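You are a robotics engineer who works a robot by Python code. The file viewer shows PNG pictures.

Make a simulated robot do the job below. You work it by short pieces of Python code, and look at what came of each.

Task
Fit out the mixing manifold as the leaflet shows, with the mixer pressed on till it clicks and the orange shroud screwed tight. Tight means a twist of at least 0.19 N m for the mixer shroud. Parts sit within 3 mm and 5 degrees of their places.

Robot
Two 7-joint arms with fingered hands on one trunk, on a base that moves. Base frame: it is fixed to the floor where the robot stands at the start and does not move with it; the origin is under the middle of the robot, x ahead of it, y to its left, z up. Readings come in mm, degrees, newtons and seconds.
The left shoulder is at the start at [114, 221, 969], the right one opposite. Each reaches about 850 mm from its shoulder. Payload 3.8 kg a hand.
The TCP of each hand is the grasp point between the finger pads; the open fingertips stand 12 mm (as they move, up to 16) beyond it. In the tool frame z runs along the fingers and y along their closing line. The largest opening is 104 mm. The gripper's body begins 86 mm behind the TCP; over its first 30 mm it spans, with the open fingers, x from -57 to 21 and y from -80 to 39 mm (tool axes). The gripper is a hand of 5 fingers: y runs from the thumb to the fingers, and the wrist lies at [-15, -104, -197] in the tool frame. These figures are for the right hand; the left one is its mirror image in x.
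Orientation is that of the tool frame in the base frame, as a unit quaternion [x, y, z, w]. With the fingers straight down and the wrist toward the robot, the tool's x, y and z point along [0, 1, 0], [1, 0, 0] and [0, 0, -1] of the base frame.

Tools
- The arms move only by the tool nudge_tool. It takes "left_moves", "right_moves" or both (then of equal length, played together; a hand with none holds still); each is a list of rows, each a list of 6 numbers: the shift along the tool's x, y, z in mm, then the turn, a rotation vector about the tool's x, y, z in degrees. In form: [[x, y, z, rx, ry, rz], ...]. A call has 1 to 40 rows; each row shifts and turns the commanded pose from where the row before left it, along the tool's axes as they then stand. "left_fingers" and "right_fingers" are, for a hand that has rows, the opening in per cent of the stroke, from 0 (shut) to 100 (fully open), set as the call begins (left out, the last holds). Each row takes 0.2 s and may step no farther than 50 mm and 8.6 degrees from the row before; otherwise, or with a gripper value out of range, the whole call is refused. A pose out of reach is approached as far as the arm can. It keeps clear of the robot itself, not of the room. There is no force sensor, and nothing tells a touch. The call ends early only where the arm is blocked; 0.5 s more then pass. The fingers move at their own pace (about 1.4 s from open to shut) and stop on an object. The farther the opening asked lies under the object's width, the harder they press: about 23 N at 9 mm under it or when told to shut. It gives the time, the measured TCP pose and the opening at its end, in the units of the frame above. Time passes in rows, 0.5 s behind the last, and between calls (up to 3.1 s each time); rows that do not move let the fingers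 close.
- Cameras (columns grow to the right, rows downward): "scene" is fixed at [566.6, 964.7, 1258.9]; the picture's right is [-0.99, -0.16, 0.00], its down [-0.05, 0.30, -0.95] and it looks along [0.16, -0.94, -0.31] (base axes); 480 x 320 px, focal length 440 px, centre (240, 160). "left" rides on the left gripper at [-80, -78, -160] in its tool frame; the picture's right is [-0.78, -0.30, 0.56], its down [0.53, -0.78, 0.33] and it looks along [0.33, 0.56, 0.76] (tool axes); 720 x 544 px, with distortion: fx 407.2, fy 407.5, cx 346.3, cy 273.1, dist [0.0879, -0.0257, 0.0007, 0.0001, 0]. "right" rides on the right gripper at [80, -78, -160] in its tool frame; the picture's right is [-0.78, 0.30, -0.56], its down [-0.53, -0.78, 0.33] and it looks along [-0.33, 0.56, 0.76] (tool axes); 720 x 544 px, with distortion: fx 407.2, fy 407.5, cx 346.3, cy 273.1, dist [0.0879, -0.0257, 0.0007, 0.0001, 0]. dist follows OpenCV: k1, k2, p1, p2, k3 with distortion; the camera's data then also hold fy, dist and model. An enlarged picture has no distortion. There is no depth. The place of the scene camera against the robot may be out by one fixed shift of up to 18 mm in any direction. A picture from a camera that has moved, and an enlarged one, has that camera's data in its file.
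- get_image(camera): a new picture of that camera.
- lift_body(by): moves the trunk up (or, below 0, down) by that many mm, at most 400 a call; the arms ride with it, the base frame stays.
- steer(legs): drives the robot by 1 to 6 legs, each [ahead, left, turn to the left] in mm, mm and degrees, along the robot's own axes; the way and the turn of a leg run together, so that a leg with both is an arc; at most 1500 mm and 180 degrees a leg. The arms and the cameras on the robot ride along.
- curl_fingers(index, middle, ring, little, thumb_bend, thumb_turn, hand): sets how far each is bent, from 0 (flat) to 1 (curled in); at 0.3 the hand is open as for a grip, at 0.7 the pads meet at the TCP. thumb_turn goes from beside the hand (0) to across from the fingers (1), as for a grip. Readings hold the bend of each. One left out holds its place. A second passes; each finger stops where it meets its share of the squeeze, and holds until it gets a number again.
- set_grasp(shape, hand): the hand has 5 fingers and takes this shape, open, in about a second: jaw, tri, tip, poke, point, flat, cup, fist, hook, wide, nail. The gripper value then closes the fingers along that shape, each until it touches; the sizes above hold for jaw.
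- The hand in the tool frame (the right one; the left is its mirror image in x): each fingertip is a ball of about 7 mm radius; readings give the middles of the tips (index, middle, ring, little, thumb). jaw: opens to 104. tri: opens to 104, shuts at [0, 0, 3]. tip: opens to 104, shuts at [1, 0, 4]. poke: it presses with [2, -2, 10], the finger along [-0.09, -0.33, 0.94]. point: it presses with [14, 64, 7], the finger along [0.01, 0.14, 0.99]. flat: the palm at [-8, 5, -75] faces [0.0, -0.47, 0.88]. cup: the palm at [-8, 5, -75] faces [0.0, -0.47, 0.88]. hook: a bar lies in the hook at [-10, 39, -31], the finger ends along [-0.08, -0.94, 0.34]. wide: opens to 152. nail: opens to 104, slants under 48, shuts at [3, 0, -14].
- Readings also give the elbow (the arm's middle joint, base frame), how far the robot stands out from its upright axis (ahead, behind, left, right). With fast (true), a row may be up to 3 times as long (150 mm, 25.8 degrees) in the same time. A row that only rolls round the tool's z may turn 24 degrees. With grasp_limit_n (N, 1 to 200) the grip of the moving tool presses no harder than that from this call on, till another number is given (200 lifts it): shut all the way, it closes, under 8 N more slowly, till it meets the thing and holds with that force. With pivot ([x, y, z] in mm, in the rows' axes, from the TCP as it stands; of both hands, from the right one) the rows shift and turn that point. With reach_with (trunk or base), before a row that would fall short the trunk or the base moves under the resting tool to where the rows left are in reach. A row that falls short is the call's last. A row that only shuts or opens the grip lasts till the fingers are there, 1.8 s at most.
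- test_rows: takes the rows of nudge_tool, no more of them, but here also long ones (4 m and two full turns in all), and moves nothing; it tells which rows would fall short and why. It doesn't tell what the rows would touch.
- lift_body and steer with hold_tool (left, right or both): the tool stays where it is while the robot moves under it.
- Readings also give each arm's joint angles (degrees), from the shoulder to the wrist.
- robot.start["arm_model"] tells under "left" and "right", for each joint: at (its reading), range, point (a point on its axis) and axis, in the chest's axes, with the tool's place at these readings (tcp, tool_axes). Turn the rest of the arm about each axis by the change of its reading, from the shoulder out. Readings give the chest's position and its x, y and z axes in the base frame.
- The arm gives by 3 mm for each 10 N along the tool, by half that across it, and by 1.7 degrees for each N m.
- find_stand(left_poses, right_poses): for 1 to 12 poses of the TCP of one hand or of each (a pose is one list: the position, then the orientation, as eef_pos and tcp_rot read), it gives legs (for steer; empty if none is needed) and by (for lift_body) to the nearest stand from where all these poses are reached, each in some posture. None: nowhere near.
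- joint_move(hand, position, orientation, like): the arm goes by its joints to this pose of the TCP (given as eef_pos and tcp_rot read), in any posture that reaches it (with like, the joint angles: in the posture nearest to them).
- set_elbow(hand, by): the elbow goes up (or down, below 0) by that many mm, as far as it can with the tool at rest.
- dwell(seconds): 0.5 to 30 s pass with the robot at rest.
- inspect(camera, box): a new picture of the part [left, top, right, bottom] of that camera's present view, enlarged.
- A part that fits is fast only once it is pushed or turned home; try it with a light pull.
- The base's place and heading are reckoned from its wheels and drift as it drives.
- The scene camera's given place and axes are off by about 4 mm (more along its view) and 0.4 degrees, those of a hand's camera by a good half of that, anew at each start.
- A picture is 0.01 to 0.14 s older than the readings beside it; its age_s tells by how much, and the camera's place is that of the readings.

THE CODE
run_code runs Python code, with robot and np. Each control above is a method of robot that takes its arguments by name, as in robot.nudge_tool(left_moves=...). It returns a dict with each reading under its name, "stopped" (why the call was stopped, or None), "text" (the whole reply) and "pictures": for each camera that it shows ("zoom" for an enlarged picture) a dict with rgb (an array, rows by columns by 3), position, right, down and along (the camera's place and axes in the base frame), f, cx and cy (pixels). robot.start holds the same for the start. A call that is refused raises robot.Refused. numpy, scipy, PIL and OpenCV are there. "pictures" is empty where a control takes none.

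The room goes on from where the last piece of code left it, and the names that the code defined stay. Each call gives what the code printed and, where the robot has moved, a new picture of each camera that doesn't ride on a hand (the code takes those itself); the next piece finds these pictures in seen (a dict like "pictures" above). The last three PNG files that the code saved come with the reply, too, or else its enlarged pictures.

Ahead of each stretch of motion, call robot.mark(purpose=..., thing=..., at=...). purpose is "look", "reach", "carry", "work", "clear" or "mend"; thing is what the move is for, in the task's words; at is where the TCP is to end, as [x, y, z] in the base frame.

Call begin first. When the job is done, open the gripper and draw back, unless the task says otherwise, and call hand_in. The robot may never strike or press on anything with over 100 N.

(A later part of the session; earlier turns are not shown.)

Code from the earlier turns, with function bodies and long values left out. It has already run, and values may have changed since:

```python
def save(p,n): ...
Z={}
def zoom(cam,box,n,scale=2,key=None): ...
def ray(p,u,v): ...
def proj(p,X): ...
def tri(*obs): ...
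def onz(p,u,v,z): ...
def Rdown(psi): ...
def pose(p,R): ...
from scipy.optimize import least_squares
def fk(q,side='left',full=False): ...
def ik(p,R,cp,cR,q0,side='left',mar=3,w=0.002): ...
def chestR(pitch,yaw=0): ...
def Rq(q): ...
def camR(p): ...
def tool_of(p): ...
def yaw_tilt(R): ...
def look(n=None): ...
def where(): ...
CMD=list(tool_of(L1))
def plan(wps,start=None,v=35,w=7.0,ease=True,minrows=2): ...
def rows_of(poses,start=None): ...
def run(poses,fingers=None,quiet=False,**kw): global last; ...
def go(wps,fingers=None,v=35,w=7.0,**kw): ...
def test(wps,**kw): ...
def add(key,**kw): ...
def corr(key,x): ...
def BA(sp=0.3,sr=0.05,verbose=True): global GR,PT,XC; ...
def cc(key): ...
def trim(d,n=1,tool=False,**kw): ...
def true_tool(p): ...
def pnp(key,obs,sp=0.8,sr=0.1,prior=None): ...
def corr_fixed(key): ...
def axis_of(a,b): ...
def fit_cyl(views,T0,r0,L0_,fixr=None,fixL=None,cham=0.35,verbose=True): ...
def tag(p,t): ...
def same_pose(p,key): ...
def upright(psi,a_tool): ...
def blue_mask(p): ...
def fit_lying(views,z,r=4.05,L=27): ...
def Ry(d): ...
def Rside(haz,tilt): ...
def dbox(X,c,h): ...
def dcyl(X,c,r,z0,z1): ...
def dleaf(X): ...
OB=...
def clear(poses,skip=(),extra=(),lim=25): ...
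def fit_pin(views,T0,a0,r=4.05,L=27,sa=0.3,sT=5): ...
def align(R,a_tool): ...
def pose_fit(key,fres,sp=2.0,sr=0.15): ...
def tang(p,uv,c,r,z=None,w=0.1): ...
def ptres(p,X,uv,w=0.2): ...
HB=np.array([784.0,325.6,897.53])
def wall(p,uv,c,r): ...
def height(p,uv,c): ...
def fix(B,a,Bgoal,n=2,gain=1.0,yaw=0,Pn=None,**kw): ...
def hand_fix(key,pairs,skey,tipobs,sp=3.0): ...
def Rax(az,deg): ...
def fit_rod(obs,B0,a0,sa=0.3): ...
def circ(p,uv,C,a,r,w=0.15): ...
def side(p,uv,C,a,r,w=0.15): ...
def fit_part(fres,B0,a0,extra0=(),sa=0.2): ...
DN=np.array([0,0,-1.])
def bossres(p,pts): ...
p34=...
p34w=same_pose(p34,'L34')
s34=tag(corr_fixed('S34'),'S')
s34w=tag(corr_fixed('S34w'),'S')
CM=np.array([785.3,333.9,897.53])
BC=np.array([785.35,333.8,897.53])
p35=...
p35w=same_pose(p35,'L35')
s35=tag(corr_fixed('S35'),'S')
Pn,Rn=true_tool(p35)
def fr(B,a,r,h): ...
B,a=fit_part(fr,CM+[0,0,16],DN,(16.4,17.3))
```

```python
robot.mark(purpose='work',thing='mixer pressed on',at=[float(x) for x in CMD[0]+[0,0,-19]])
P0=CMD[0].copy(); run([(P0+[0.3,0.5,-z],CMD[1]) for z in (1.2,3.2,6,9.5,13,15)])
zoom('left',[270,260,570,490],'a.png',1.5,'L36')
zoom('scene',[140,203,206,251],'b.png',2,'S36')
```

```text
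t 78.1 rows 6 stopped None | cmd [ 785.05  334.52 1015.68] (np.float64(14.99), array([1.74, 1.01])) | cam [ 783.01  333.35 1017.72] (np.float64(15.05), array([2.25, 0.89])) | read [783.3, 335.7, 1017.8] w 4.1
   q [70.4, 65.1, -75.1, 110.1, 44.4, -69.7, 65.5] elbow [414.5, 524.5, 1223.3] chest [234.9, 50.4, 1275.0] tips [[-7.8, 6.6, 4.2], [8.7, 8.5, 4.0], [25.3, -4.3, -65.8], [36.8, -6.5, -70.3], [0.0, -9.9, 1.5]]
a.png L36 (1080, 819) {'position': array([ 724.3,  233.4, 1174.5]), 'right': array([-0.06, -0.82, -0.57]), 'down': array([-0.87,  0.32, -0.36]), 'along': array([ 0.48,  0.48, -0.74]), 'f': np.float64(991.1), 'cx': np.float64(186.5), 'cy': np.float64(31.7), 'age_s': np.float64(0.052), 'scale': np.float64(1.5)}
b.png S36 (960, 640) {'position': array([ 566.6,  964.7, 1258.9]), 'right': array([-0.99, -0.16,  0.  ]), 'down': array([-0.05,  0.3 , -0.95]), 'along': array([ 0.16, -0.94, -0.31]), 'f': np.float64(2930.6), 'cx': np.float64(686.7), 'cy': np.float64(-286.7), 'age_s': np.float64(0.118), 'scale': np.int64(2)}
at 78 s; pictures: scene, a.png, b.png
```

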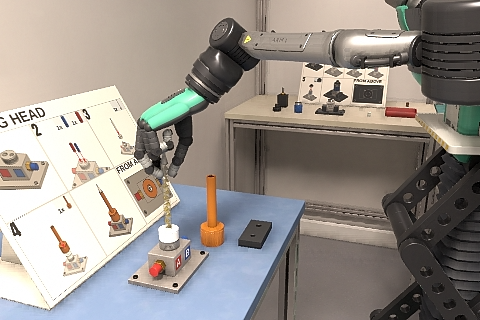

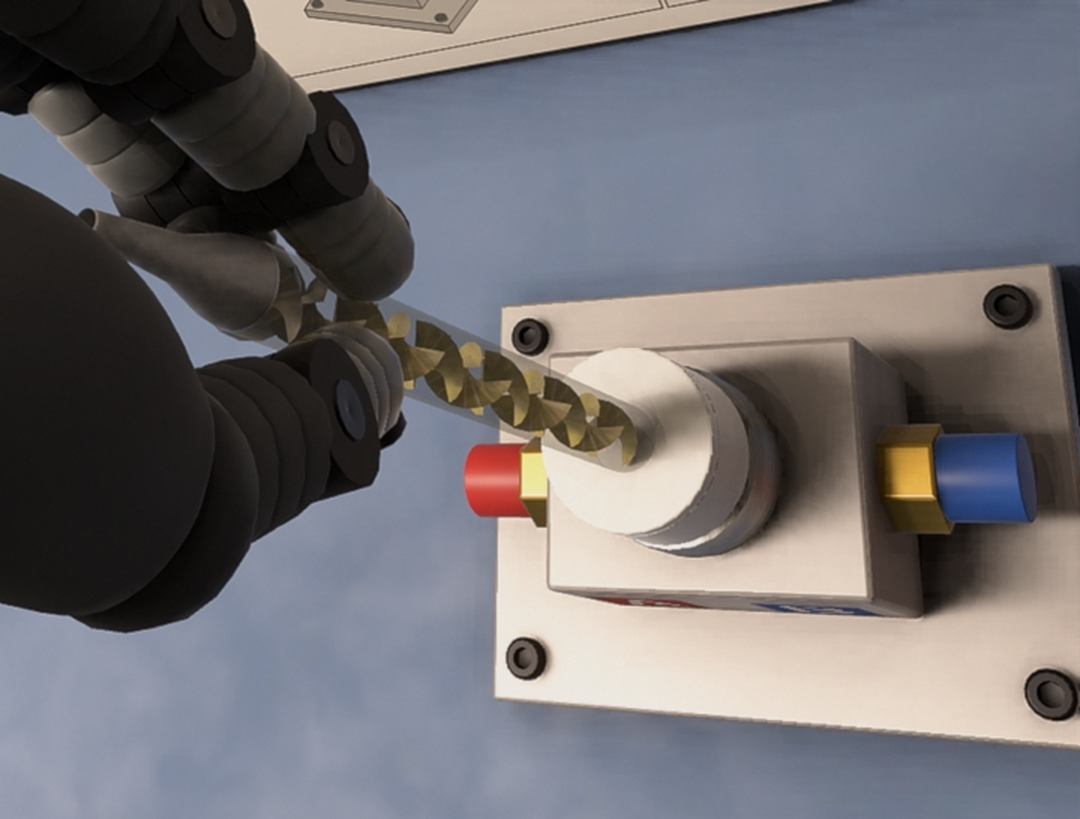

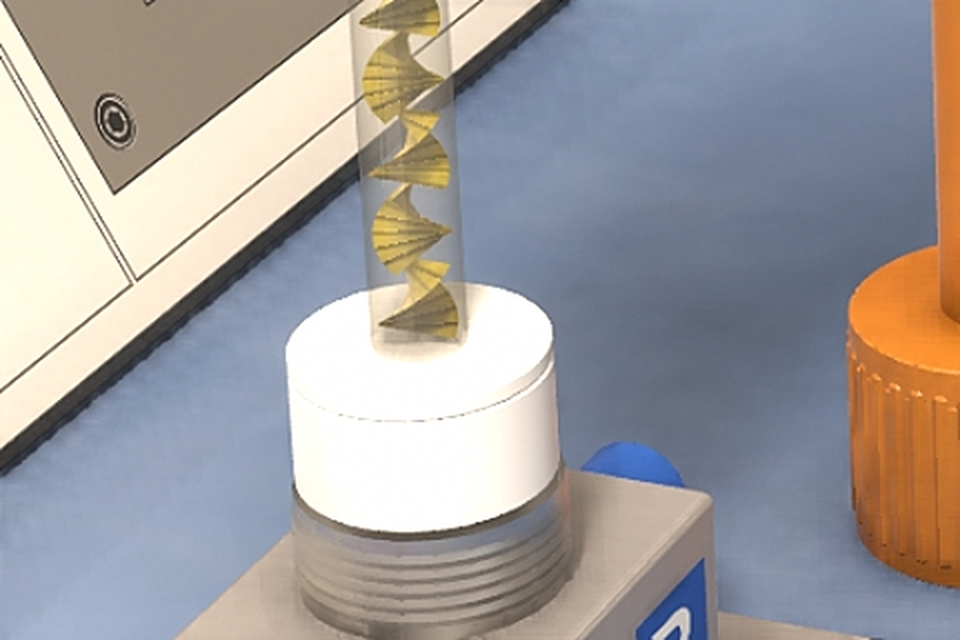

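```python
zoom('scene',[155,228,185,250],'a.png',2,'S36b')
P0=CMD[0].copy(); run([(P0+[-0.3,-1.3,-z],CMD[1]) for z in (0.5,2,4,6,7)],fingers=0,grasp_limit_n=14)
zoom('scene',[155,228,185,250],'b.png',2,'S37b')
zoom('left',[270,260,570,490],'c.png',1.5,'L37')
```

```text
a.png S36b (960, 640) {'position': array([ 566.6,  964.7, 1258.9]), 'right': array([-0.99, -0.16,  0.  ]), 'down': array([-0.05,  0.3 , -0.95]), 'along': array([ 0.16, -0.94, -0.31]), 'f': np.float64(6394.1), 'cx': np.float64(1258.2), 'cy': np.float64(-989.1), 'age_s': np.float64(0.118), 'scale': np.int64(2)}
t 79.3 rows 5 stopped None | cmd [ 784.75  333.22 1008.68] (np.float64(14.99), array([1.74, 1.01])) | cam [ 781.43  331.47 1015.83] (np.float64(15.09), array([2.36, 1.06])) | read [782.8, 332.6, 1016.6] w 4.4
   q [70.0, 64.8, -75.2, 110.1, 43.8, -69.7, 65.9] elbow [414.1, 523.3, 1222.3] chest [234.7, 48.9, 1274.8] tips [[-8.5, 4.5, 2.6], [8.4, 8.7, 3.0], [25.3, -4.3, -65.8], [36.8, -6.5, -70.3], [-0.4, -9.0, 2.1]]
b.png S37b (960, 640) {'position': array([ 566.6,  964.7, 1258.9]), 'right': array([-0.99, -0.16,  0.  ]), 'down': array([-0.05,  0.3 , -0.95]), 'along': array([ 0.16, -0.94, -0.31]), 'f': np.float64(6394.1), 'cx': np.float64(1258.2), 'cy': np.float64(-989.1), 'age_s': np.float64(0.114), 'scale': np.int64(2)}
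c.png L37 (1080, 819) {'position': array([ 722.5,  231. , 1172.2]), 'right': array([-0.06, -0.82, -0.58]), 'down': array([-0.87,  0.32, -0.36]), 'along': array([ 0.48,  0.48, -0.73]), 'f': np.float64(991.1), 'cx': np.float64(186.5), 'cy': np.float64(31.7), 'age_s': np.float64(0.048), 'scale': np.float64(1.5)}
at 79 s; pictures: scene, a.png, b.png, c.png
```

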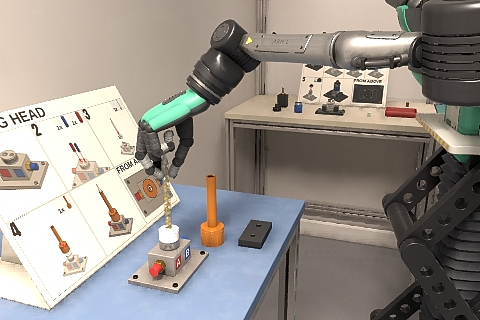

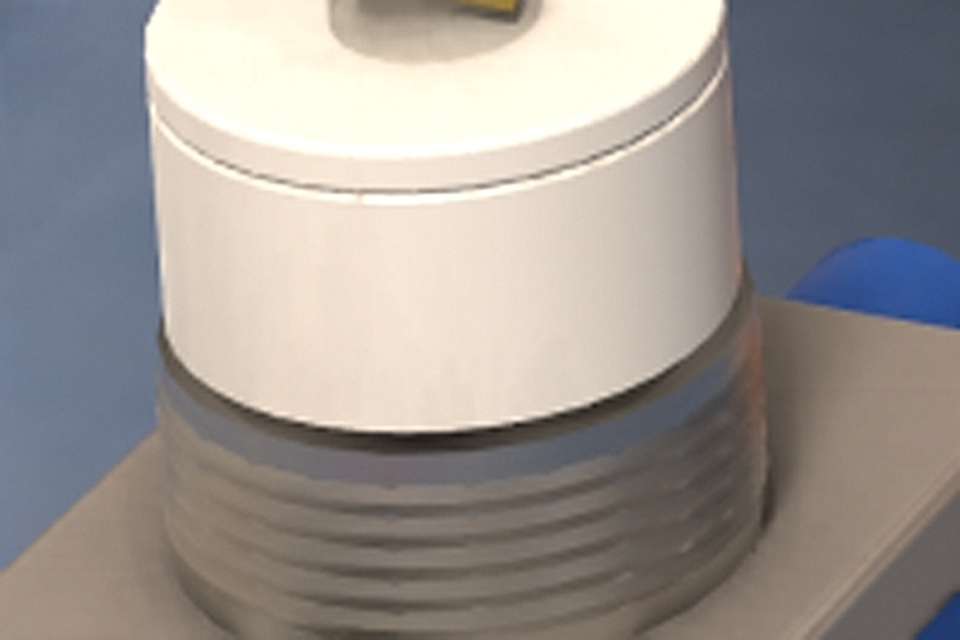

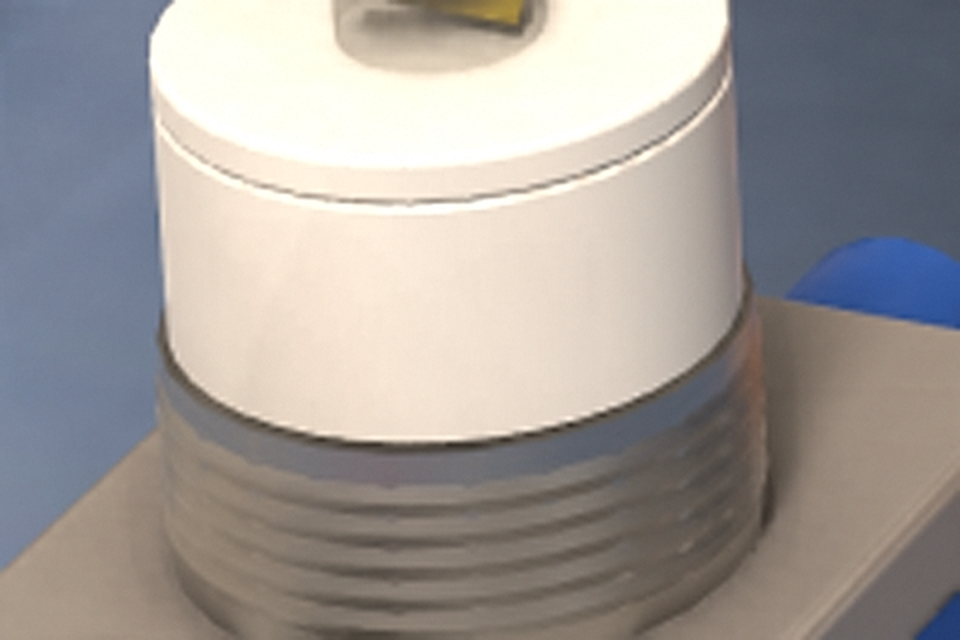

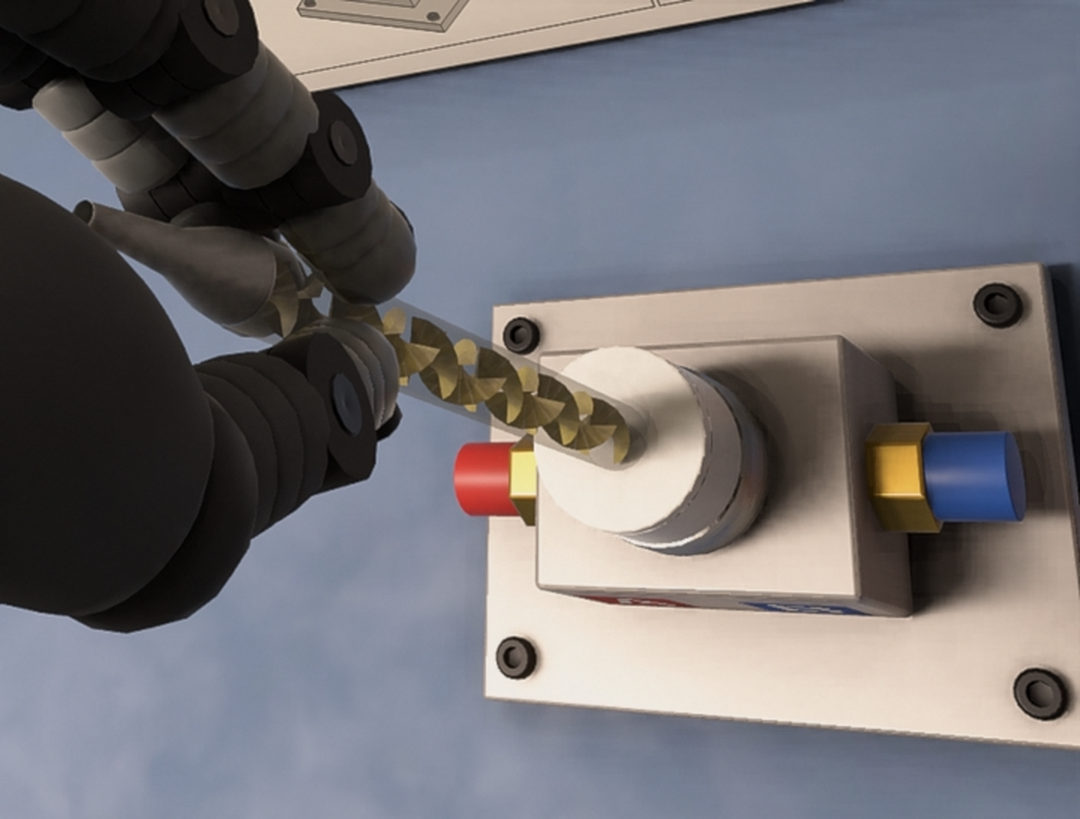

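```python
P0=CMD[0].copy(); run([(P0+[0,0,z],CMD[1]) for z in (4,7,8.8)])
zoom('scene',[155,228,185,250],'b.png',2,'S38b')
zoom('left',[270,260,570,490],'c.png',1.5,'L38')
```

```text
t 80.3 rows 3 stopped None | cmd [ 784.75  333.22 1017.48] (np.float64(14.99), array([1.74, 1.01])) | cam [ 780.89  331.59 1017.51] (np.float64(15.18), array([1.82, 1.08])) | read [782.8, 332.7, 1017.1] w 3.9
   q [70.2, 64.7, -74.9, 110.1, 44.5, -70.4, 65.5] elbow [413.4, 522.4, 1222.8] chest [235.8, 49.7, 1273.3] tips [[-8.9, 5.6, 3.7], [8.2, 9.6, 4.4], [25.3, -4.3, -65.8], [36.8, -6.5, -70.3], [-0.4, -9.0, 2.1]]
b.png S38b (960, 640) {'position': array([ 566.6,  964.7, 1258.9]), 'right': array([-0.99, -0.16,  0.  ]), 'down': array([-0.05,  0.3 , -0.95]), 'along': array([ 0.16, -0.94, -0.31]), 'f': np.float64(6394.1), 'cx': np.float64(1258.2), 'cy': np.float64(-989.1), 'age_s': np.float64(0.128), 'scale': np.int64(2)}
c.png L38 (1080, 819) {'position': array([ 723.6,  231. , 1174.4]), 'right': array([-0.07, -0.82, -0.57]), 'down': array([-0.88,  0.32, -0.35]), 'along': array([ 0.47,  0.48, -0.74]), 'f': np.float64(991.1), 'cx': np.float64(186.5), 'cy': np.float64(31.7), 'age_s': np.float64(0.028), 'scale': np.float64(1.5)}
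at 80 s; pictures: scene, b.png, c.png
```

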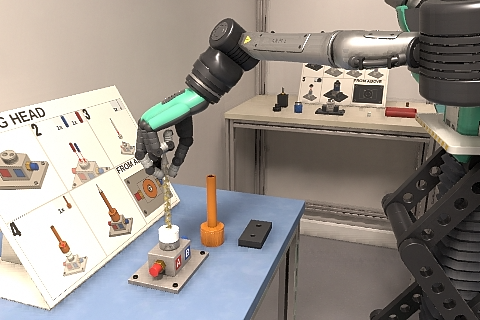

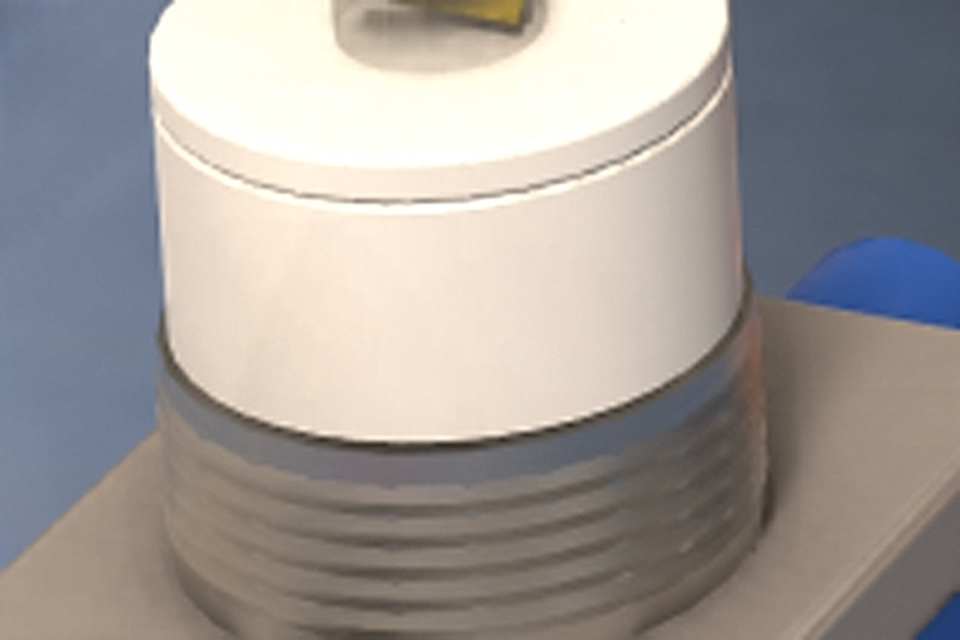

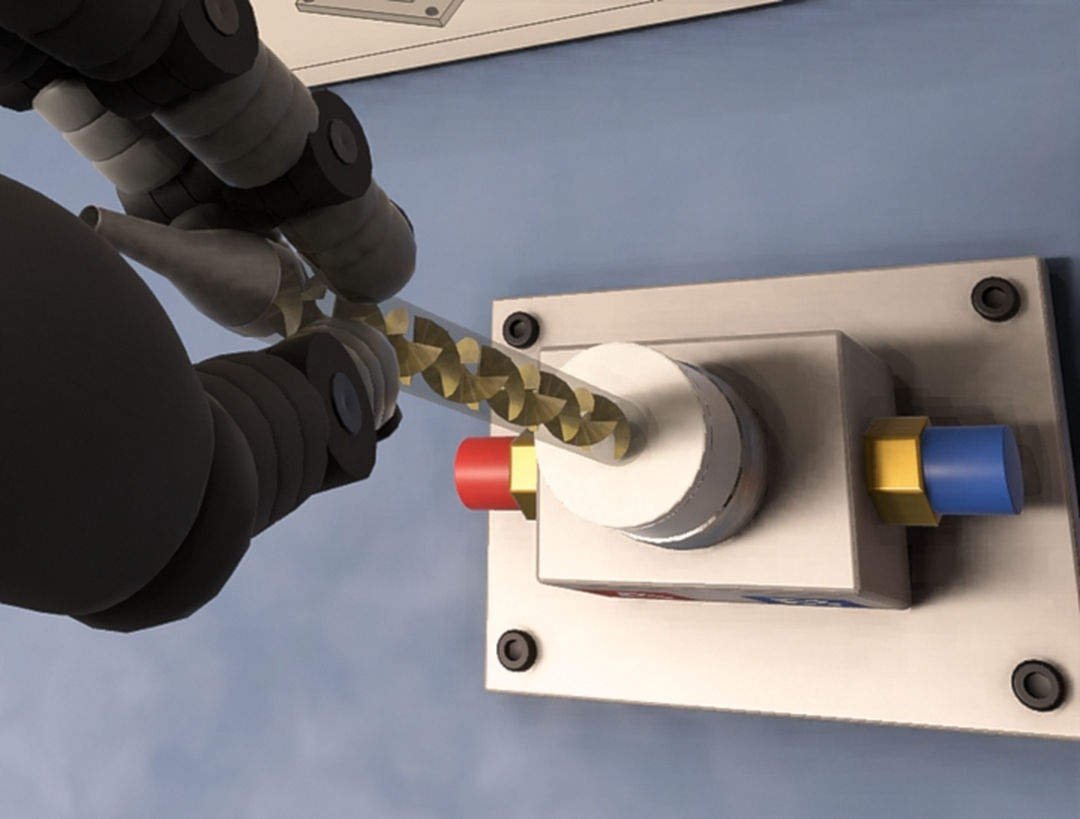

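```python
trim([0,0,2.2])
zoom('scene',[155,228,185,250],'b.png',2,'S39b')
d=np.asarray(Z['S39b']['rgb']).astype(float)-np.asarray(Z['S37b']['rgb']).astype(float); print(np.abs(d).mean())
zoom('left',[270,260,570,490],'c.png',1.5,'L39')
```

```text
t 80.9 rows 1 stopped None | cmd [ 784.75  333.22 1019.68] (np.float64(14.99), array([1.74, 1.01])) | cam [ 782.52  331.12 1016.96] (np.float64(15.05), array([1.93, 0.99])) | read [783.1, 333.5, 1018.8] w 3.7
   q [70.2, 64.8, -74.8, 110.2, 44.6, -70.3, 65.5] elbow [417.0, 523.1, 1223.8] chest [236.1, 49.7, 1273.3] tips [[-8.9, 5.6, 3.7], [8.2, 9.6, 4.4], [25.3, -4.3, -65.8], [36.8, -6.5, -70.3], [-0.4, -9.0, 2.1]]
b.png S39b (960, 640) {'position': array([ 566.6,  964.7, 1258.9]), 'right': array([-0.99, -0.16,  0.  ]), 'down': array([-0.05,  0.3 , -0.95]), 'along': array([ 0.16, -0.94, -0.31]), 'f': np.float64(6394.1), 'cx': np.float64(1258.2), 'cy': np.float64(-989.1), 'age_s': np.float64(0.126), 'scale': np.int64(2)}
1.7529014756944445
c.png L39 (1080, 819) {'position': array([ 724.7,  230.9, 1173.9]), 'right': array([-0.07, -0.82, -0.57]), 'down': array([-0.88,  0.32, -0.36]), 'along': array([ 0.48,  0.48, -0.74]), 'f': np.float64(991.1), 'cx': np.float64(186.5), 'cy': np.float64(31.7), 'age_s': np.float64(0.026), 'scale': np.float64(1.5)}
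at 81 s; pictures: scene, b.png, c.png
```

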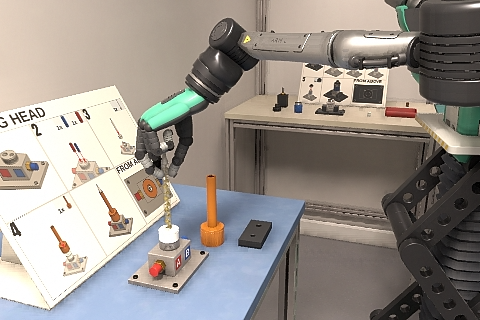

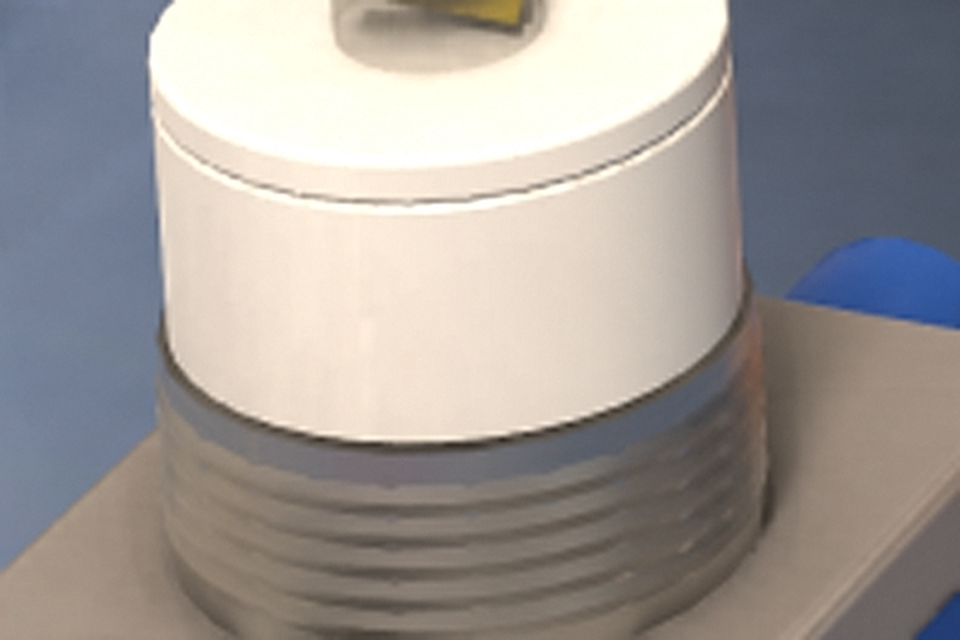

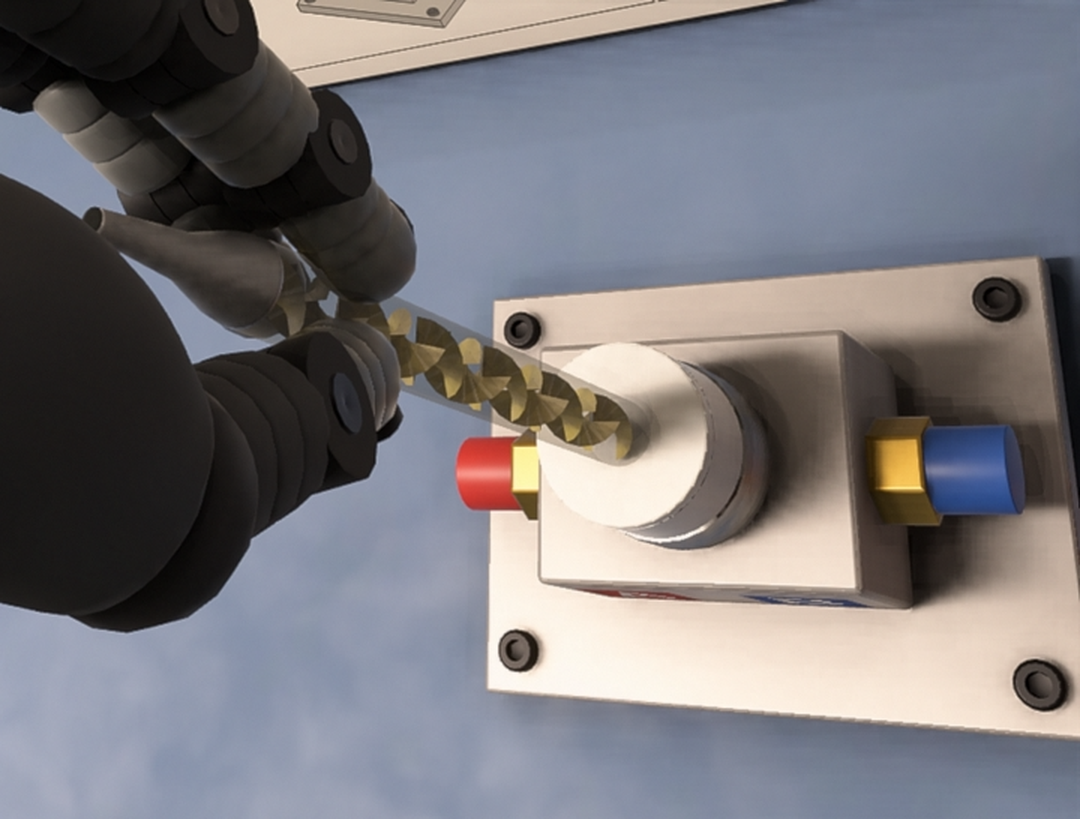

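```python
robot.mark(purpose='clear',thing='mixer',at=[785,333,1082])
P0=CMD[0].copy(); run([(P0+[0,0,z],CMD[1]) for z in (-2.5,-2.5,-2.5)],fingers=34,grasp_limit_n=200)
OB['mix']=lambda X:min(dcyl(X,CM,6,897,1057),dcyl(X,CM,17,897,915))
Rs=Rdown(25); off=np.array([1.8,1.2,-1.0]); Ps=PT['shtop']+[0,0,-6.5]-Rs@[0.3,1.8,0]
W=[(CMD[0]+[0,0,40],CMD[1]),(CMD[0]+[-3,-6,68],CMD[1]),(np.array([757,270,1075.]),Rdown(21)),(Ps+off+[0,3,60],Rs),(Ps+off+[0,0,22],Rs)]
TIPS=lambda w:[((9,w,4),8),((-9,w,4),8),((0,-w,3),9)]
pl=plan(W,v=30); clear(pl,extra=TIPS(25))
Ph=CM+[0,0,159.3+12+127]
for ps in (25,60,90):
    r=robot.test_rows(left_moves=rows_of(pl+[(Ps,Rs),(Ps+[0,0,150],Rs),(Ph+[-20,-40,0],Rdown(ps)),(Ph,Rdown(ps)),(CM+[0,0,125],Rdown(ps))])); print(ps,r['text'][:350])
robot.mark(purpose='reach',thing='orange shroud',at=[float(x) for x in Ps])
run(pl)
zoom('left',[270,260,570,490],'a.png',1.5,'L40')
zoom('scene',[140,140,260,255],'b.png',2,'S40')
zoom('scene',[135,115,195,160],'c.png',2,'S40t')
```

```text
t 81.9 rows 3 stopped None | cmd [ 784.75  333.22 1017.18] (np.float64(14.99), array([1.74, 1.01])) | cam [ 782.44  331.28 1016.92] (np.float64(15.04), array([2.  , 0.98])) | read [783.0, 333.5, 1018.8] w 22.1
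   q [70.1, 64.8, -74.8, 110.1, 44.5, -70.2, 65.5] elbow [417.0, 523.1, 1223.8] chest [235.3, 49.3, 1273.4] tips [[-10.2, 19.0, 3.5], [7.9, 19.2, 4.3], [25.3, -4.8, -64.3], [36.9, -6.5, -67.7], [0.0, -18.6, 2.4]]
rows 10 near: [(10.4, ('shr', 'x2'), 9), (10.6, ('mix', 'x2'), 1), (11.9, ('mix', 'x0'), 1), (12.2, ('mix', 'x1'), 1), (12.7, ('shr', 'x1'), 9), (12.8, ('shr', 'x0'), 9), (15.1, ('mix', 'iDIP'), 0)]
25 every row is in reach
left fingertips at the last pose, as now bent (base frame): [[810.0, 337.0, 1020.0], [803.0, 352.0, 1020.0], [768.0, 354.0, 1084.0], [761.0, 364.0, 1089.0], [761.0, 324.0, 1021.0]]
60 every row is in reach
left fingertips at the last pose, as now bent (base frame): [[804.0, 351.0, 1020.0], [789.0, 360.0, 1020.0], [759.0, 341.0, 1084.0], [747.0, 346.0, 1089.0], [771.0, 313.0, 1021.0]]
90 every row is in reach
left fingertips at the last pose, as now bent (base frame): [[793.0, 359.0, 1020.0], [776.0, 359.0, 1020.0], [759.0, 328.0, 1084.0], [747.0, 326.0, 1089.0], [784.0, 309.0, 1021.0]]
t 85.3 rows 10 stopped None | cmd [736.44 227.96 987.52] (np.float64(25.0), array([0., 0.])) | cam [733.53 227.   987.93] (np.float64(24.96), array([-0.  ,  0.23])) | read [734.6, 227.2, 988.8] w 34.0
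   q [69.8, 51.0, -80.2, 116.9, 37.0, -89.3, 89.8] elbow [465.8, 480.2, 1197.7] chest [235.6, 49.4, 1273.4] tips [[-9.5, 24.3, 3.9], [8.0, 25.1, 4.3], [24.6, -7.4, -55.6], [35.5, -8.2, -61.8], [0.9, -26.0, 2.9]]
a.png L40 (1080, 819) {'position': array([ 698.6,  121.3, 1148. ]), 'right': array([ 0.06, -0.83, -0.56]), 'down': array([-0.93,  0.16, -0.33]), 'along': array([ 0.36,  0.54, -0.76]), 'f': np.float64(991.1), 'cx': np.float64(186.5), 'cy': np.float64(31.7), 'age_s': np.float64(0.028), 'scale': np.float64(1.5)}
b.png S40 (960, 640) {'position': array([ 566.6,  964.7, 1258.9]), 'right': array([-0.99, -0.16,  0.  ]), 'down': array([-0.05,  0.3 , -0.95]), 'along': array([ 0.16, -0.94, -0.31]), 'f': np.float64(1223.2), 'cx': np.float64(351.3), 'cy': np.float64(55.7), 'age_s': np.float64(0.094), 'scale': np.int64(2)}
c.png S40t (960, 640) {'position': array([ 566.6,  964.7, 1258.9]), 'right': array([-0.99, -0.16,  0.  ]), 'down': array([-0.05,  0.3 , -0.95]), 'along': array([ 0.16, -0.94, -0.31]), 'f': np.float64(3126.0), 'cx': np.float64(773.3), 'cy': np.float64(320.0), 'age_s': np.float64(0.094), 'scale': np.int64(2)}
at 85 s; pictures: scene, a.png, b.png, c.png
```

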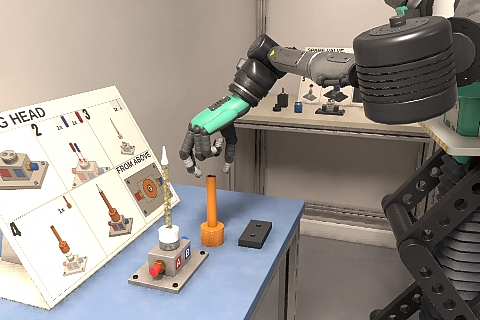

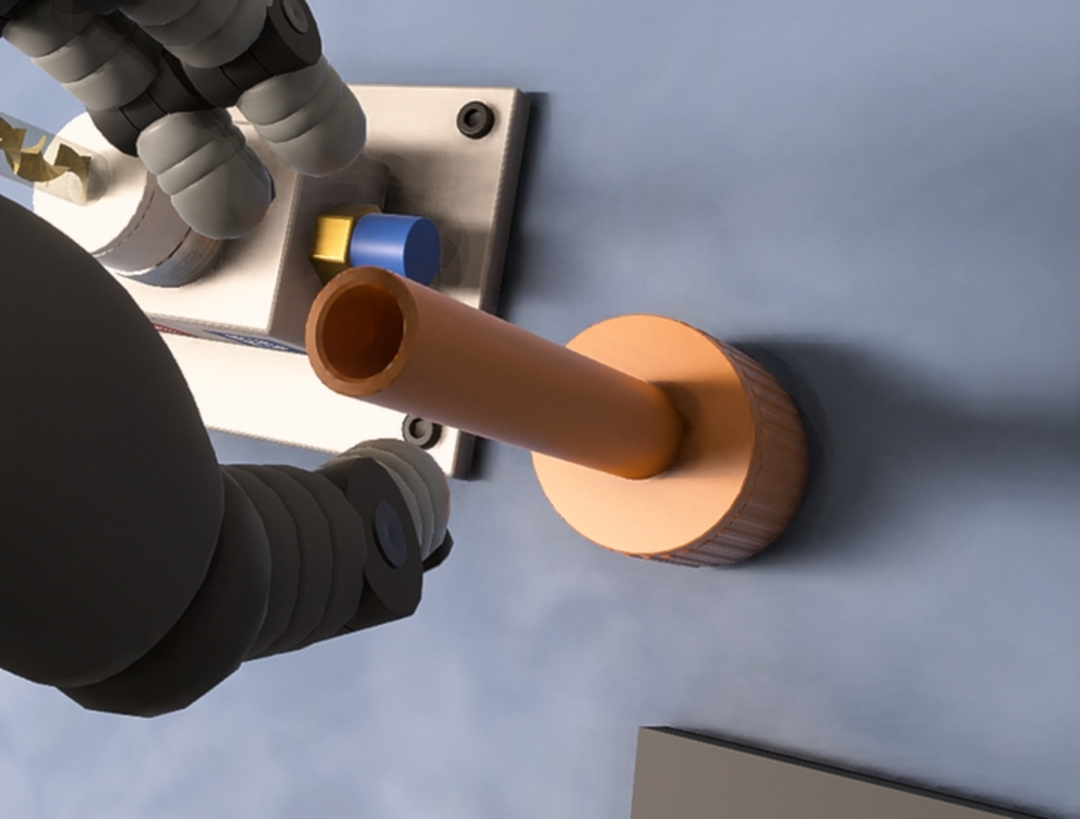

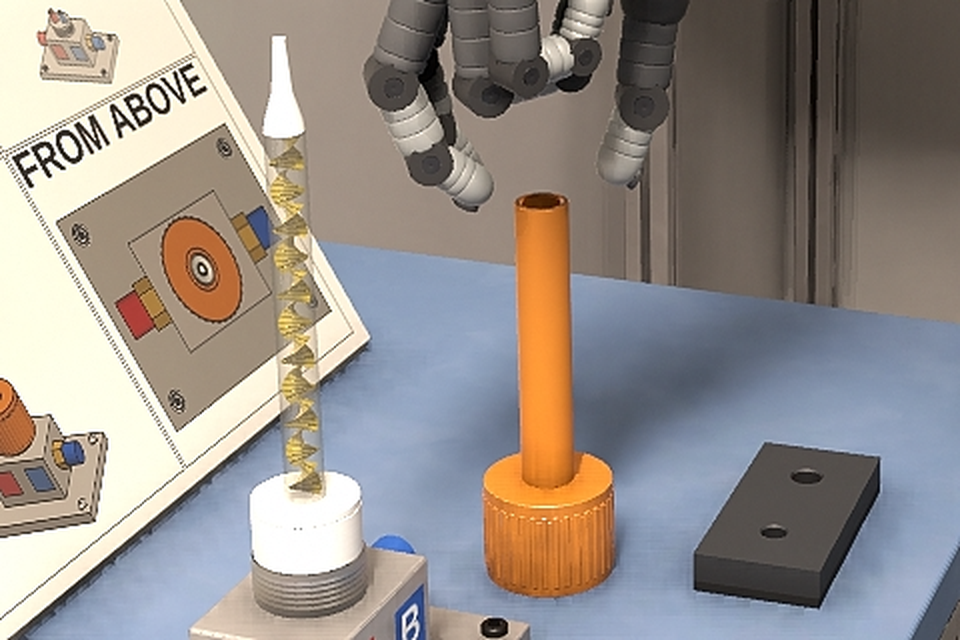

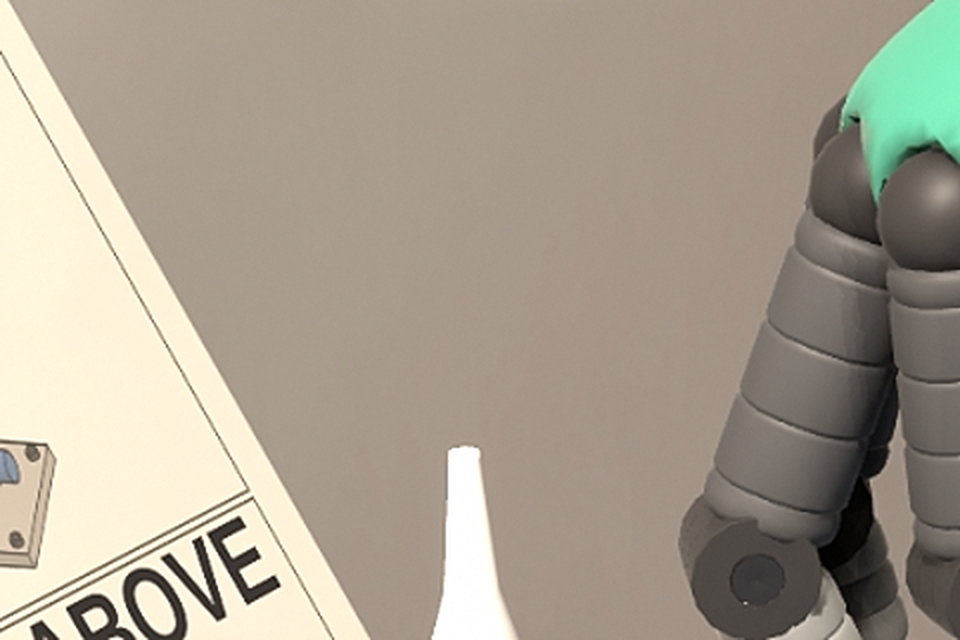

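```python
print('mixer tip',height(tag(corr_fixed('S40t'),'S'),(464,451),CM))
p40,Pn,Rn=hand_fix('L40',[(PT['shtop'],(361,331),0.15),(PT['plBR'],(519,89),0.4),(PT['blkFR'],(272,331),0.4)],'S40',[((8.4,25,4),(474,186)),((0.5,-25.6,3),(620,164))])
g=Rn.T@(PT['shtop']-Pn); print(Pn,'top in tool',g,'off',CMD[0]-Pn)
X=[onz(p40,u,v,874)[:2] for u,v in [(640,315),(572,338),(533,460),(640,555),(712,530),(755,425),(728,352)]]; X=np.array(X)
s=least_squares(lambda x:np.linalg.norm(X-x[:2],axis=1)-x[2],[736,228,22]); print('nut',s.x)
P0=CMD[0].copy(); d=CMD[1]@(g-np.array([0.2,1.4,-7.0]))
run([(P0+d*f,CMD[1]) for f in (0.3,0.7,1.0)],fingers=27)
zoom('left',[270,260,570,490],'a.png',1.5,'L41')
zoom('scene',[165,150,260,255],'b.png',2,'S41')
```

```text
mixer tip (np.float64(159.71), array([0.23, 0.08]))
pose L40 [ 1.27 -0.34 -0.88  0.18 -0.03  0.07] res [ 0.7  0.2  0.  -0.8 -1.6  1.   0.6  0.6  1.  -0.6]
[734.8  226.66 987.04] top in tool [ 0.37  1.65 14.03] off [1.64 1.3  0.48]
nut [736.22 227.92  21.96]
t 86.4 rows 3 stopped None | cmd [736.59 228.21 966.49] (np.float64(25.0), array([0., 0.])) | cam [735.06 229.81 967.02] (np.float64(25.05), array([0.14, 0.18])) | read [737.1, 231.1, 968.6] w 29.0
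   q [67.8, 50.7, -81.2, 115.3, 34.7, -87.1, 90.4] elbow [465.3, 475.6, 1192.5] chest [235.6, 49.4, 1273.4] tips [[-8.6, 21.0, 4.2], [8.0, 21.1, 4.0], [24.2, -7.4, -56.2], [37.0, -8.5, -61.8], [0.2, -21.9, 3.5]]
a.png L41 (1080, 819) {'position': array([ 699.9,  124.2, 1127.1]), 'right': array([ 0.06, -0.83, -0.56]), 'down': array([-0.93,  0.16, -0.33]), 'along': array([ 0.36,  0.54, -0.76]), 'f': np.float64(991.1), 'cx': np.float64(186.5), 'cy': np.float64(31.7), 'age_s': np.float64(0.024), 'scale': np.float64(1.5)}
b.png S41 (960, 640) {'position': array([ 566.6,  964.7, 1258.9]), 'right': array([-0.99, -0.16,  0.  ]), 'down': array([-0.05,  0.3 , -0.95]), 'along': array([ 0.16, -0.94, -0.31]), 'f': np.float64(1339.7), 'cx': np.float64(323.8), 'cy': np.float64(30.5), 'age_s': np.float64(0.124), 'scale': np.int64(2)}
at 86 s; pictures: scene, a.png, b.png
```

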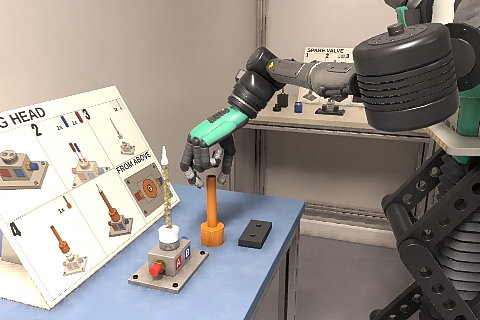

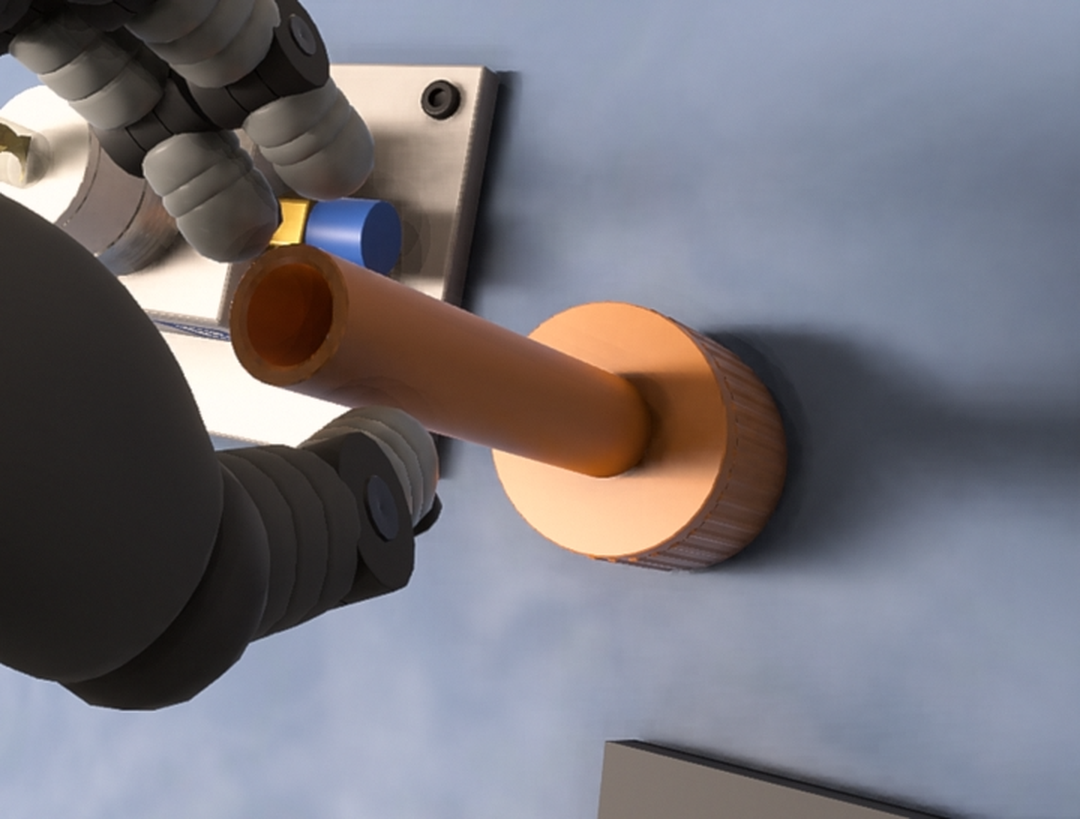

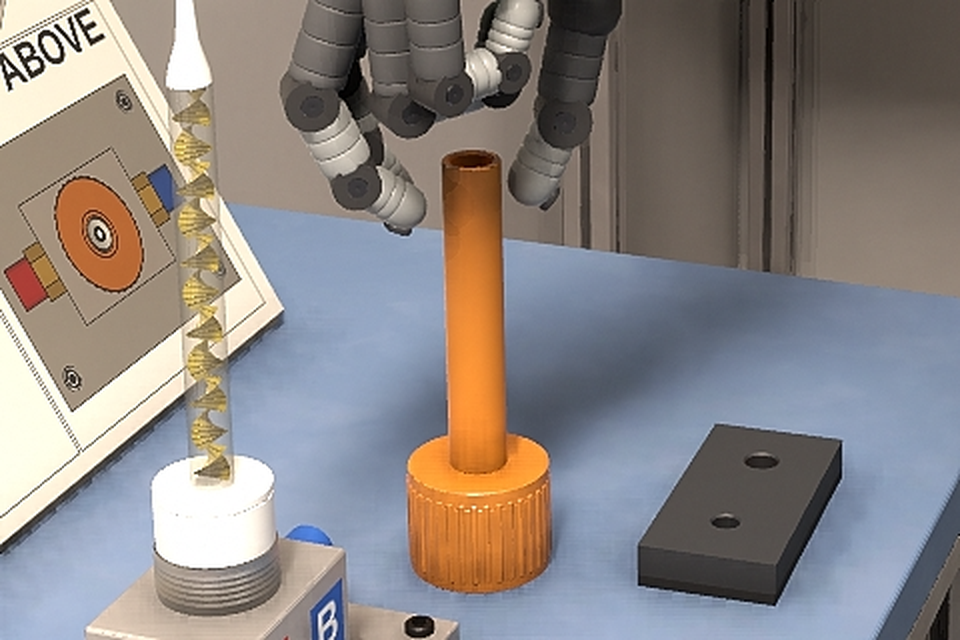

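```python
p41,Pn,Rn=hand_fix('L41',[(PT['shtop'],(289,314),0.15),(PT['plBR'],(486,66),0.4),(np.array([736.2,227.9,874]),(610,430),0.4)],'S41',[((8.4,21.3,4),(405,207)),((0.3,-21.9,3.3),(532,182))])
g=Rn.T@(PT['shtop']-Pn); print(Pn,'top in tool',g)
d=np.array([g[0]-0.2,g[1]-1.2,0])*0.8
P0=CMD[0]+CMD[1]@d
if np.linalg.norm(d)>0.7: run([(P0,CMD[1])])
trim([0,0,0],fingers=0,grasp_limit_n=8)
zoom('left',[270,260,570,490],'a.png',1.5,'L42')
zoom('scene',[165,150,260,255],'b.png',2,'S42')
for ps in (90,105,120):
    r=robot.test_rows(left_moves=rows_of([(CMD[0]+[0,0,150],Rs),(Ph+[-20,-40,0],Rdown(ps-20)),(Ph,Rdown(ps)),(CM+[0,0,125],Rdown(ps)),(CM+[0,0,125],Rdown(0)),(CM+[0,0,125],Rdown(-100)),(CM+[0,0,125],Rdown(-120)),(CM+[0,0,125],Rdown(-140))])); print(ps,r['text'][:450])
```

```text
pose L41 [ 1.7  -1.17 -0.21  0.15 -0.01  0.02] res [ 0.9  1.2  0.5  0.8 -2.2 -1.2 -0.1  1.1  4.1  1.2]
[736.76 228.67 966.81] top in tool [-0.51 -0.89 -6.22]
t 86.9 rows 1 stopped None | cmd [735.32 226.99 966.49] (np.float64(25.0), array([0., 0.])) | cam [734.58 227.27 968.33] (np.float64(25.14), array([0.1 , 0.14])) | read [735.2, 228.9, 969.1] w 29.1
   q [67.8, 50.6, -81.2, 115.7, 34.7, -87.5, 90.6] elbow [466.6, 475.7, 1189.4] chest [235.6, 49.3, 1273.4] tips [[-8.6, 21.0, 4.2], [8.0, 21.1, 4.0], [24.2, -7.4, -56.2], [37.0, -8.5, -61.8], [0.2, -21.9, 3.5]]
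t 88.2 rows 1 stopped None | cmd [735.32 226.99 966.49] (np.float64(25.0), array([0., 0.])) | cam [734.59 227.41 968.33] (np.float64(25.16), array([0.08, 0.16])) | read [735.2, 229.1, 969.1] w 12.7
   q [67.8, 50.6, -81.2, 115.7, 34.7, -87.5, 90.6] elbow [466.6, 475.7, 1189.4] chest [235.6, 49.4, 1273.4] tips [[-9.1, 9.1, 4.3], [9.1, 12.0, 3.8], [24.2, -7.4, -56.2], [37.0, -8.5, -61.8], [0.3, -16.2, 3.0]]
a.png L42 (1080, 819) {'position': array([ 699.8,  121.8, 1128.5]), 'right': array([ 0.06, -0.83, -0.56]), 'down': array([-0.93,  0.16, -0.33]), 'along': array([ 0.36,  0.54, -0.76]), 'f': np.float64(991.1), 'cx': np.float64(186.5), 'cy': np.float64(31.7), 'age_s': np.float64(0.051), 'scale': np.float64(1.5)}
b.png S42 (960, 640) {'position': array([ 566.6,  964.7, 1258.9]), 'right': array([-0.99, -0.16,  0.  ]), 'down': array([-0.05,  0.3 , -0.95]), 'along': array([ 0.16, -0.94, -0.31]), 'f': np.float64(1339.7), 'cx': np.float64(323.8), 'cy': np.float64(30.5), 'age_s': np.float64(0.118), 'scale': np.int64(2)}
90 every row is in reach
left fingertips at the last pose, as now bent (base frame): [[771.0, 335.0, 1020.0], [780.0, 320.0, 1020.0], [804.0, 320.0, 1080.0], [814.0, 311.0, 1087.0], [797.0, 345.0, 1021.0]]
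105 every row is in reach
left fingertips at the last pose, as now bent (base frame): [[771.0, 335.0, 1020.0], [780.0, 320.0, 1020.0], [804.0, 320.0, 1080.0], [813.0, 311.0, 1087.0], [797.0, 345.0, 1021.0]]
120 every row is in reach
left fingertips at the last pose, as now bent (base frame): [[771.0, 335.0, 1020.0], [780.0, 320.0, 1020.0], [804.0, 320.0, 1080.0], [813.0, 311.0, 1087.0], [797.0, 345.0, 1021.0]]
at 88 s; pictures: scene, a.png, b.png
```

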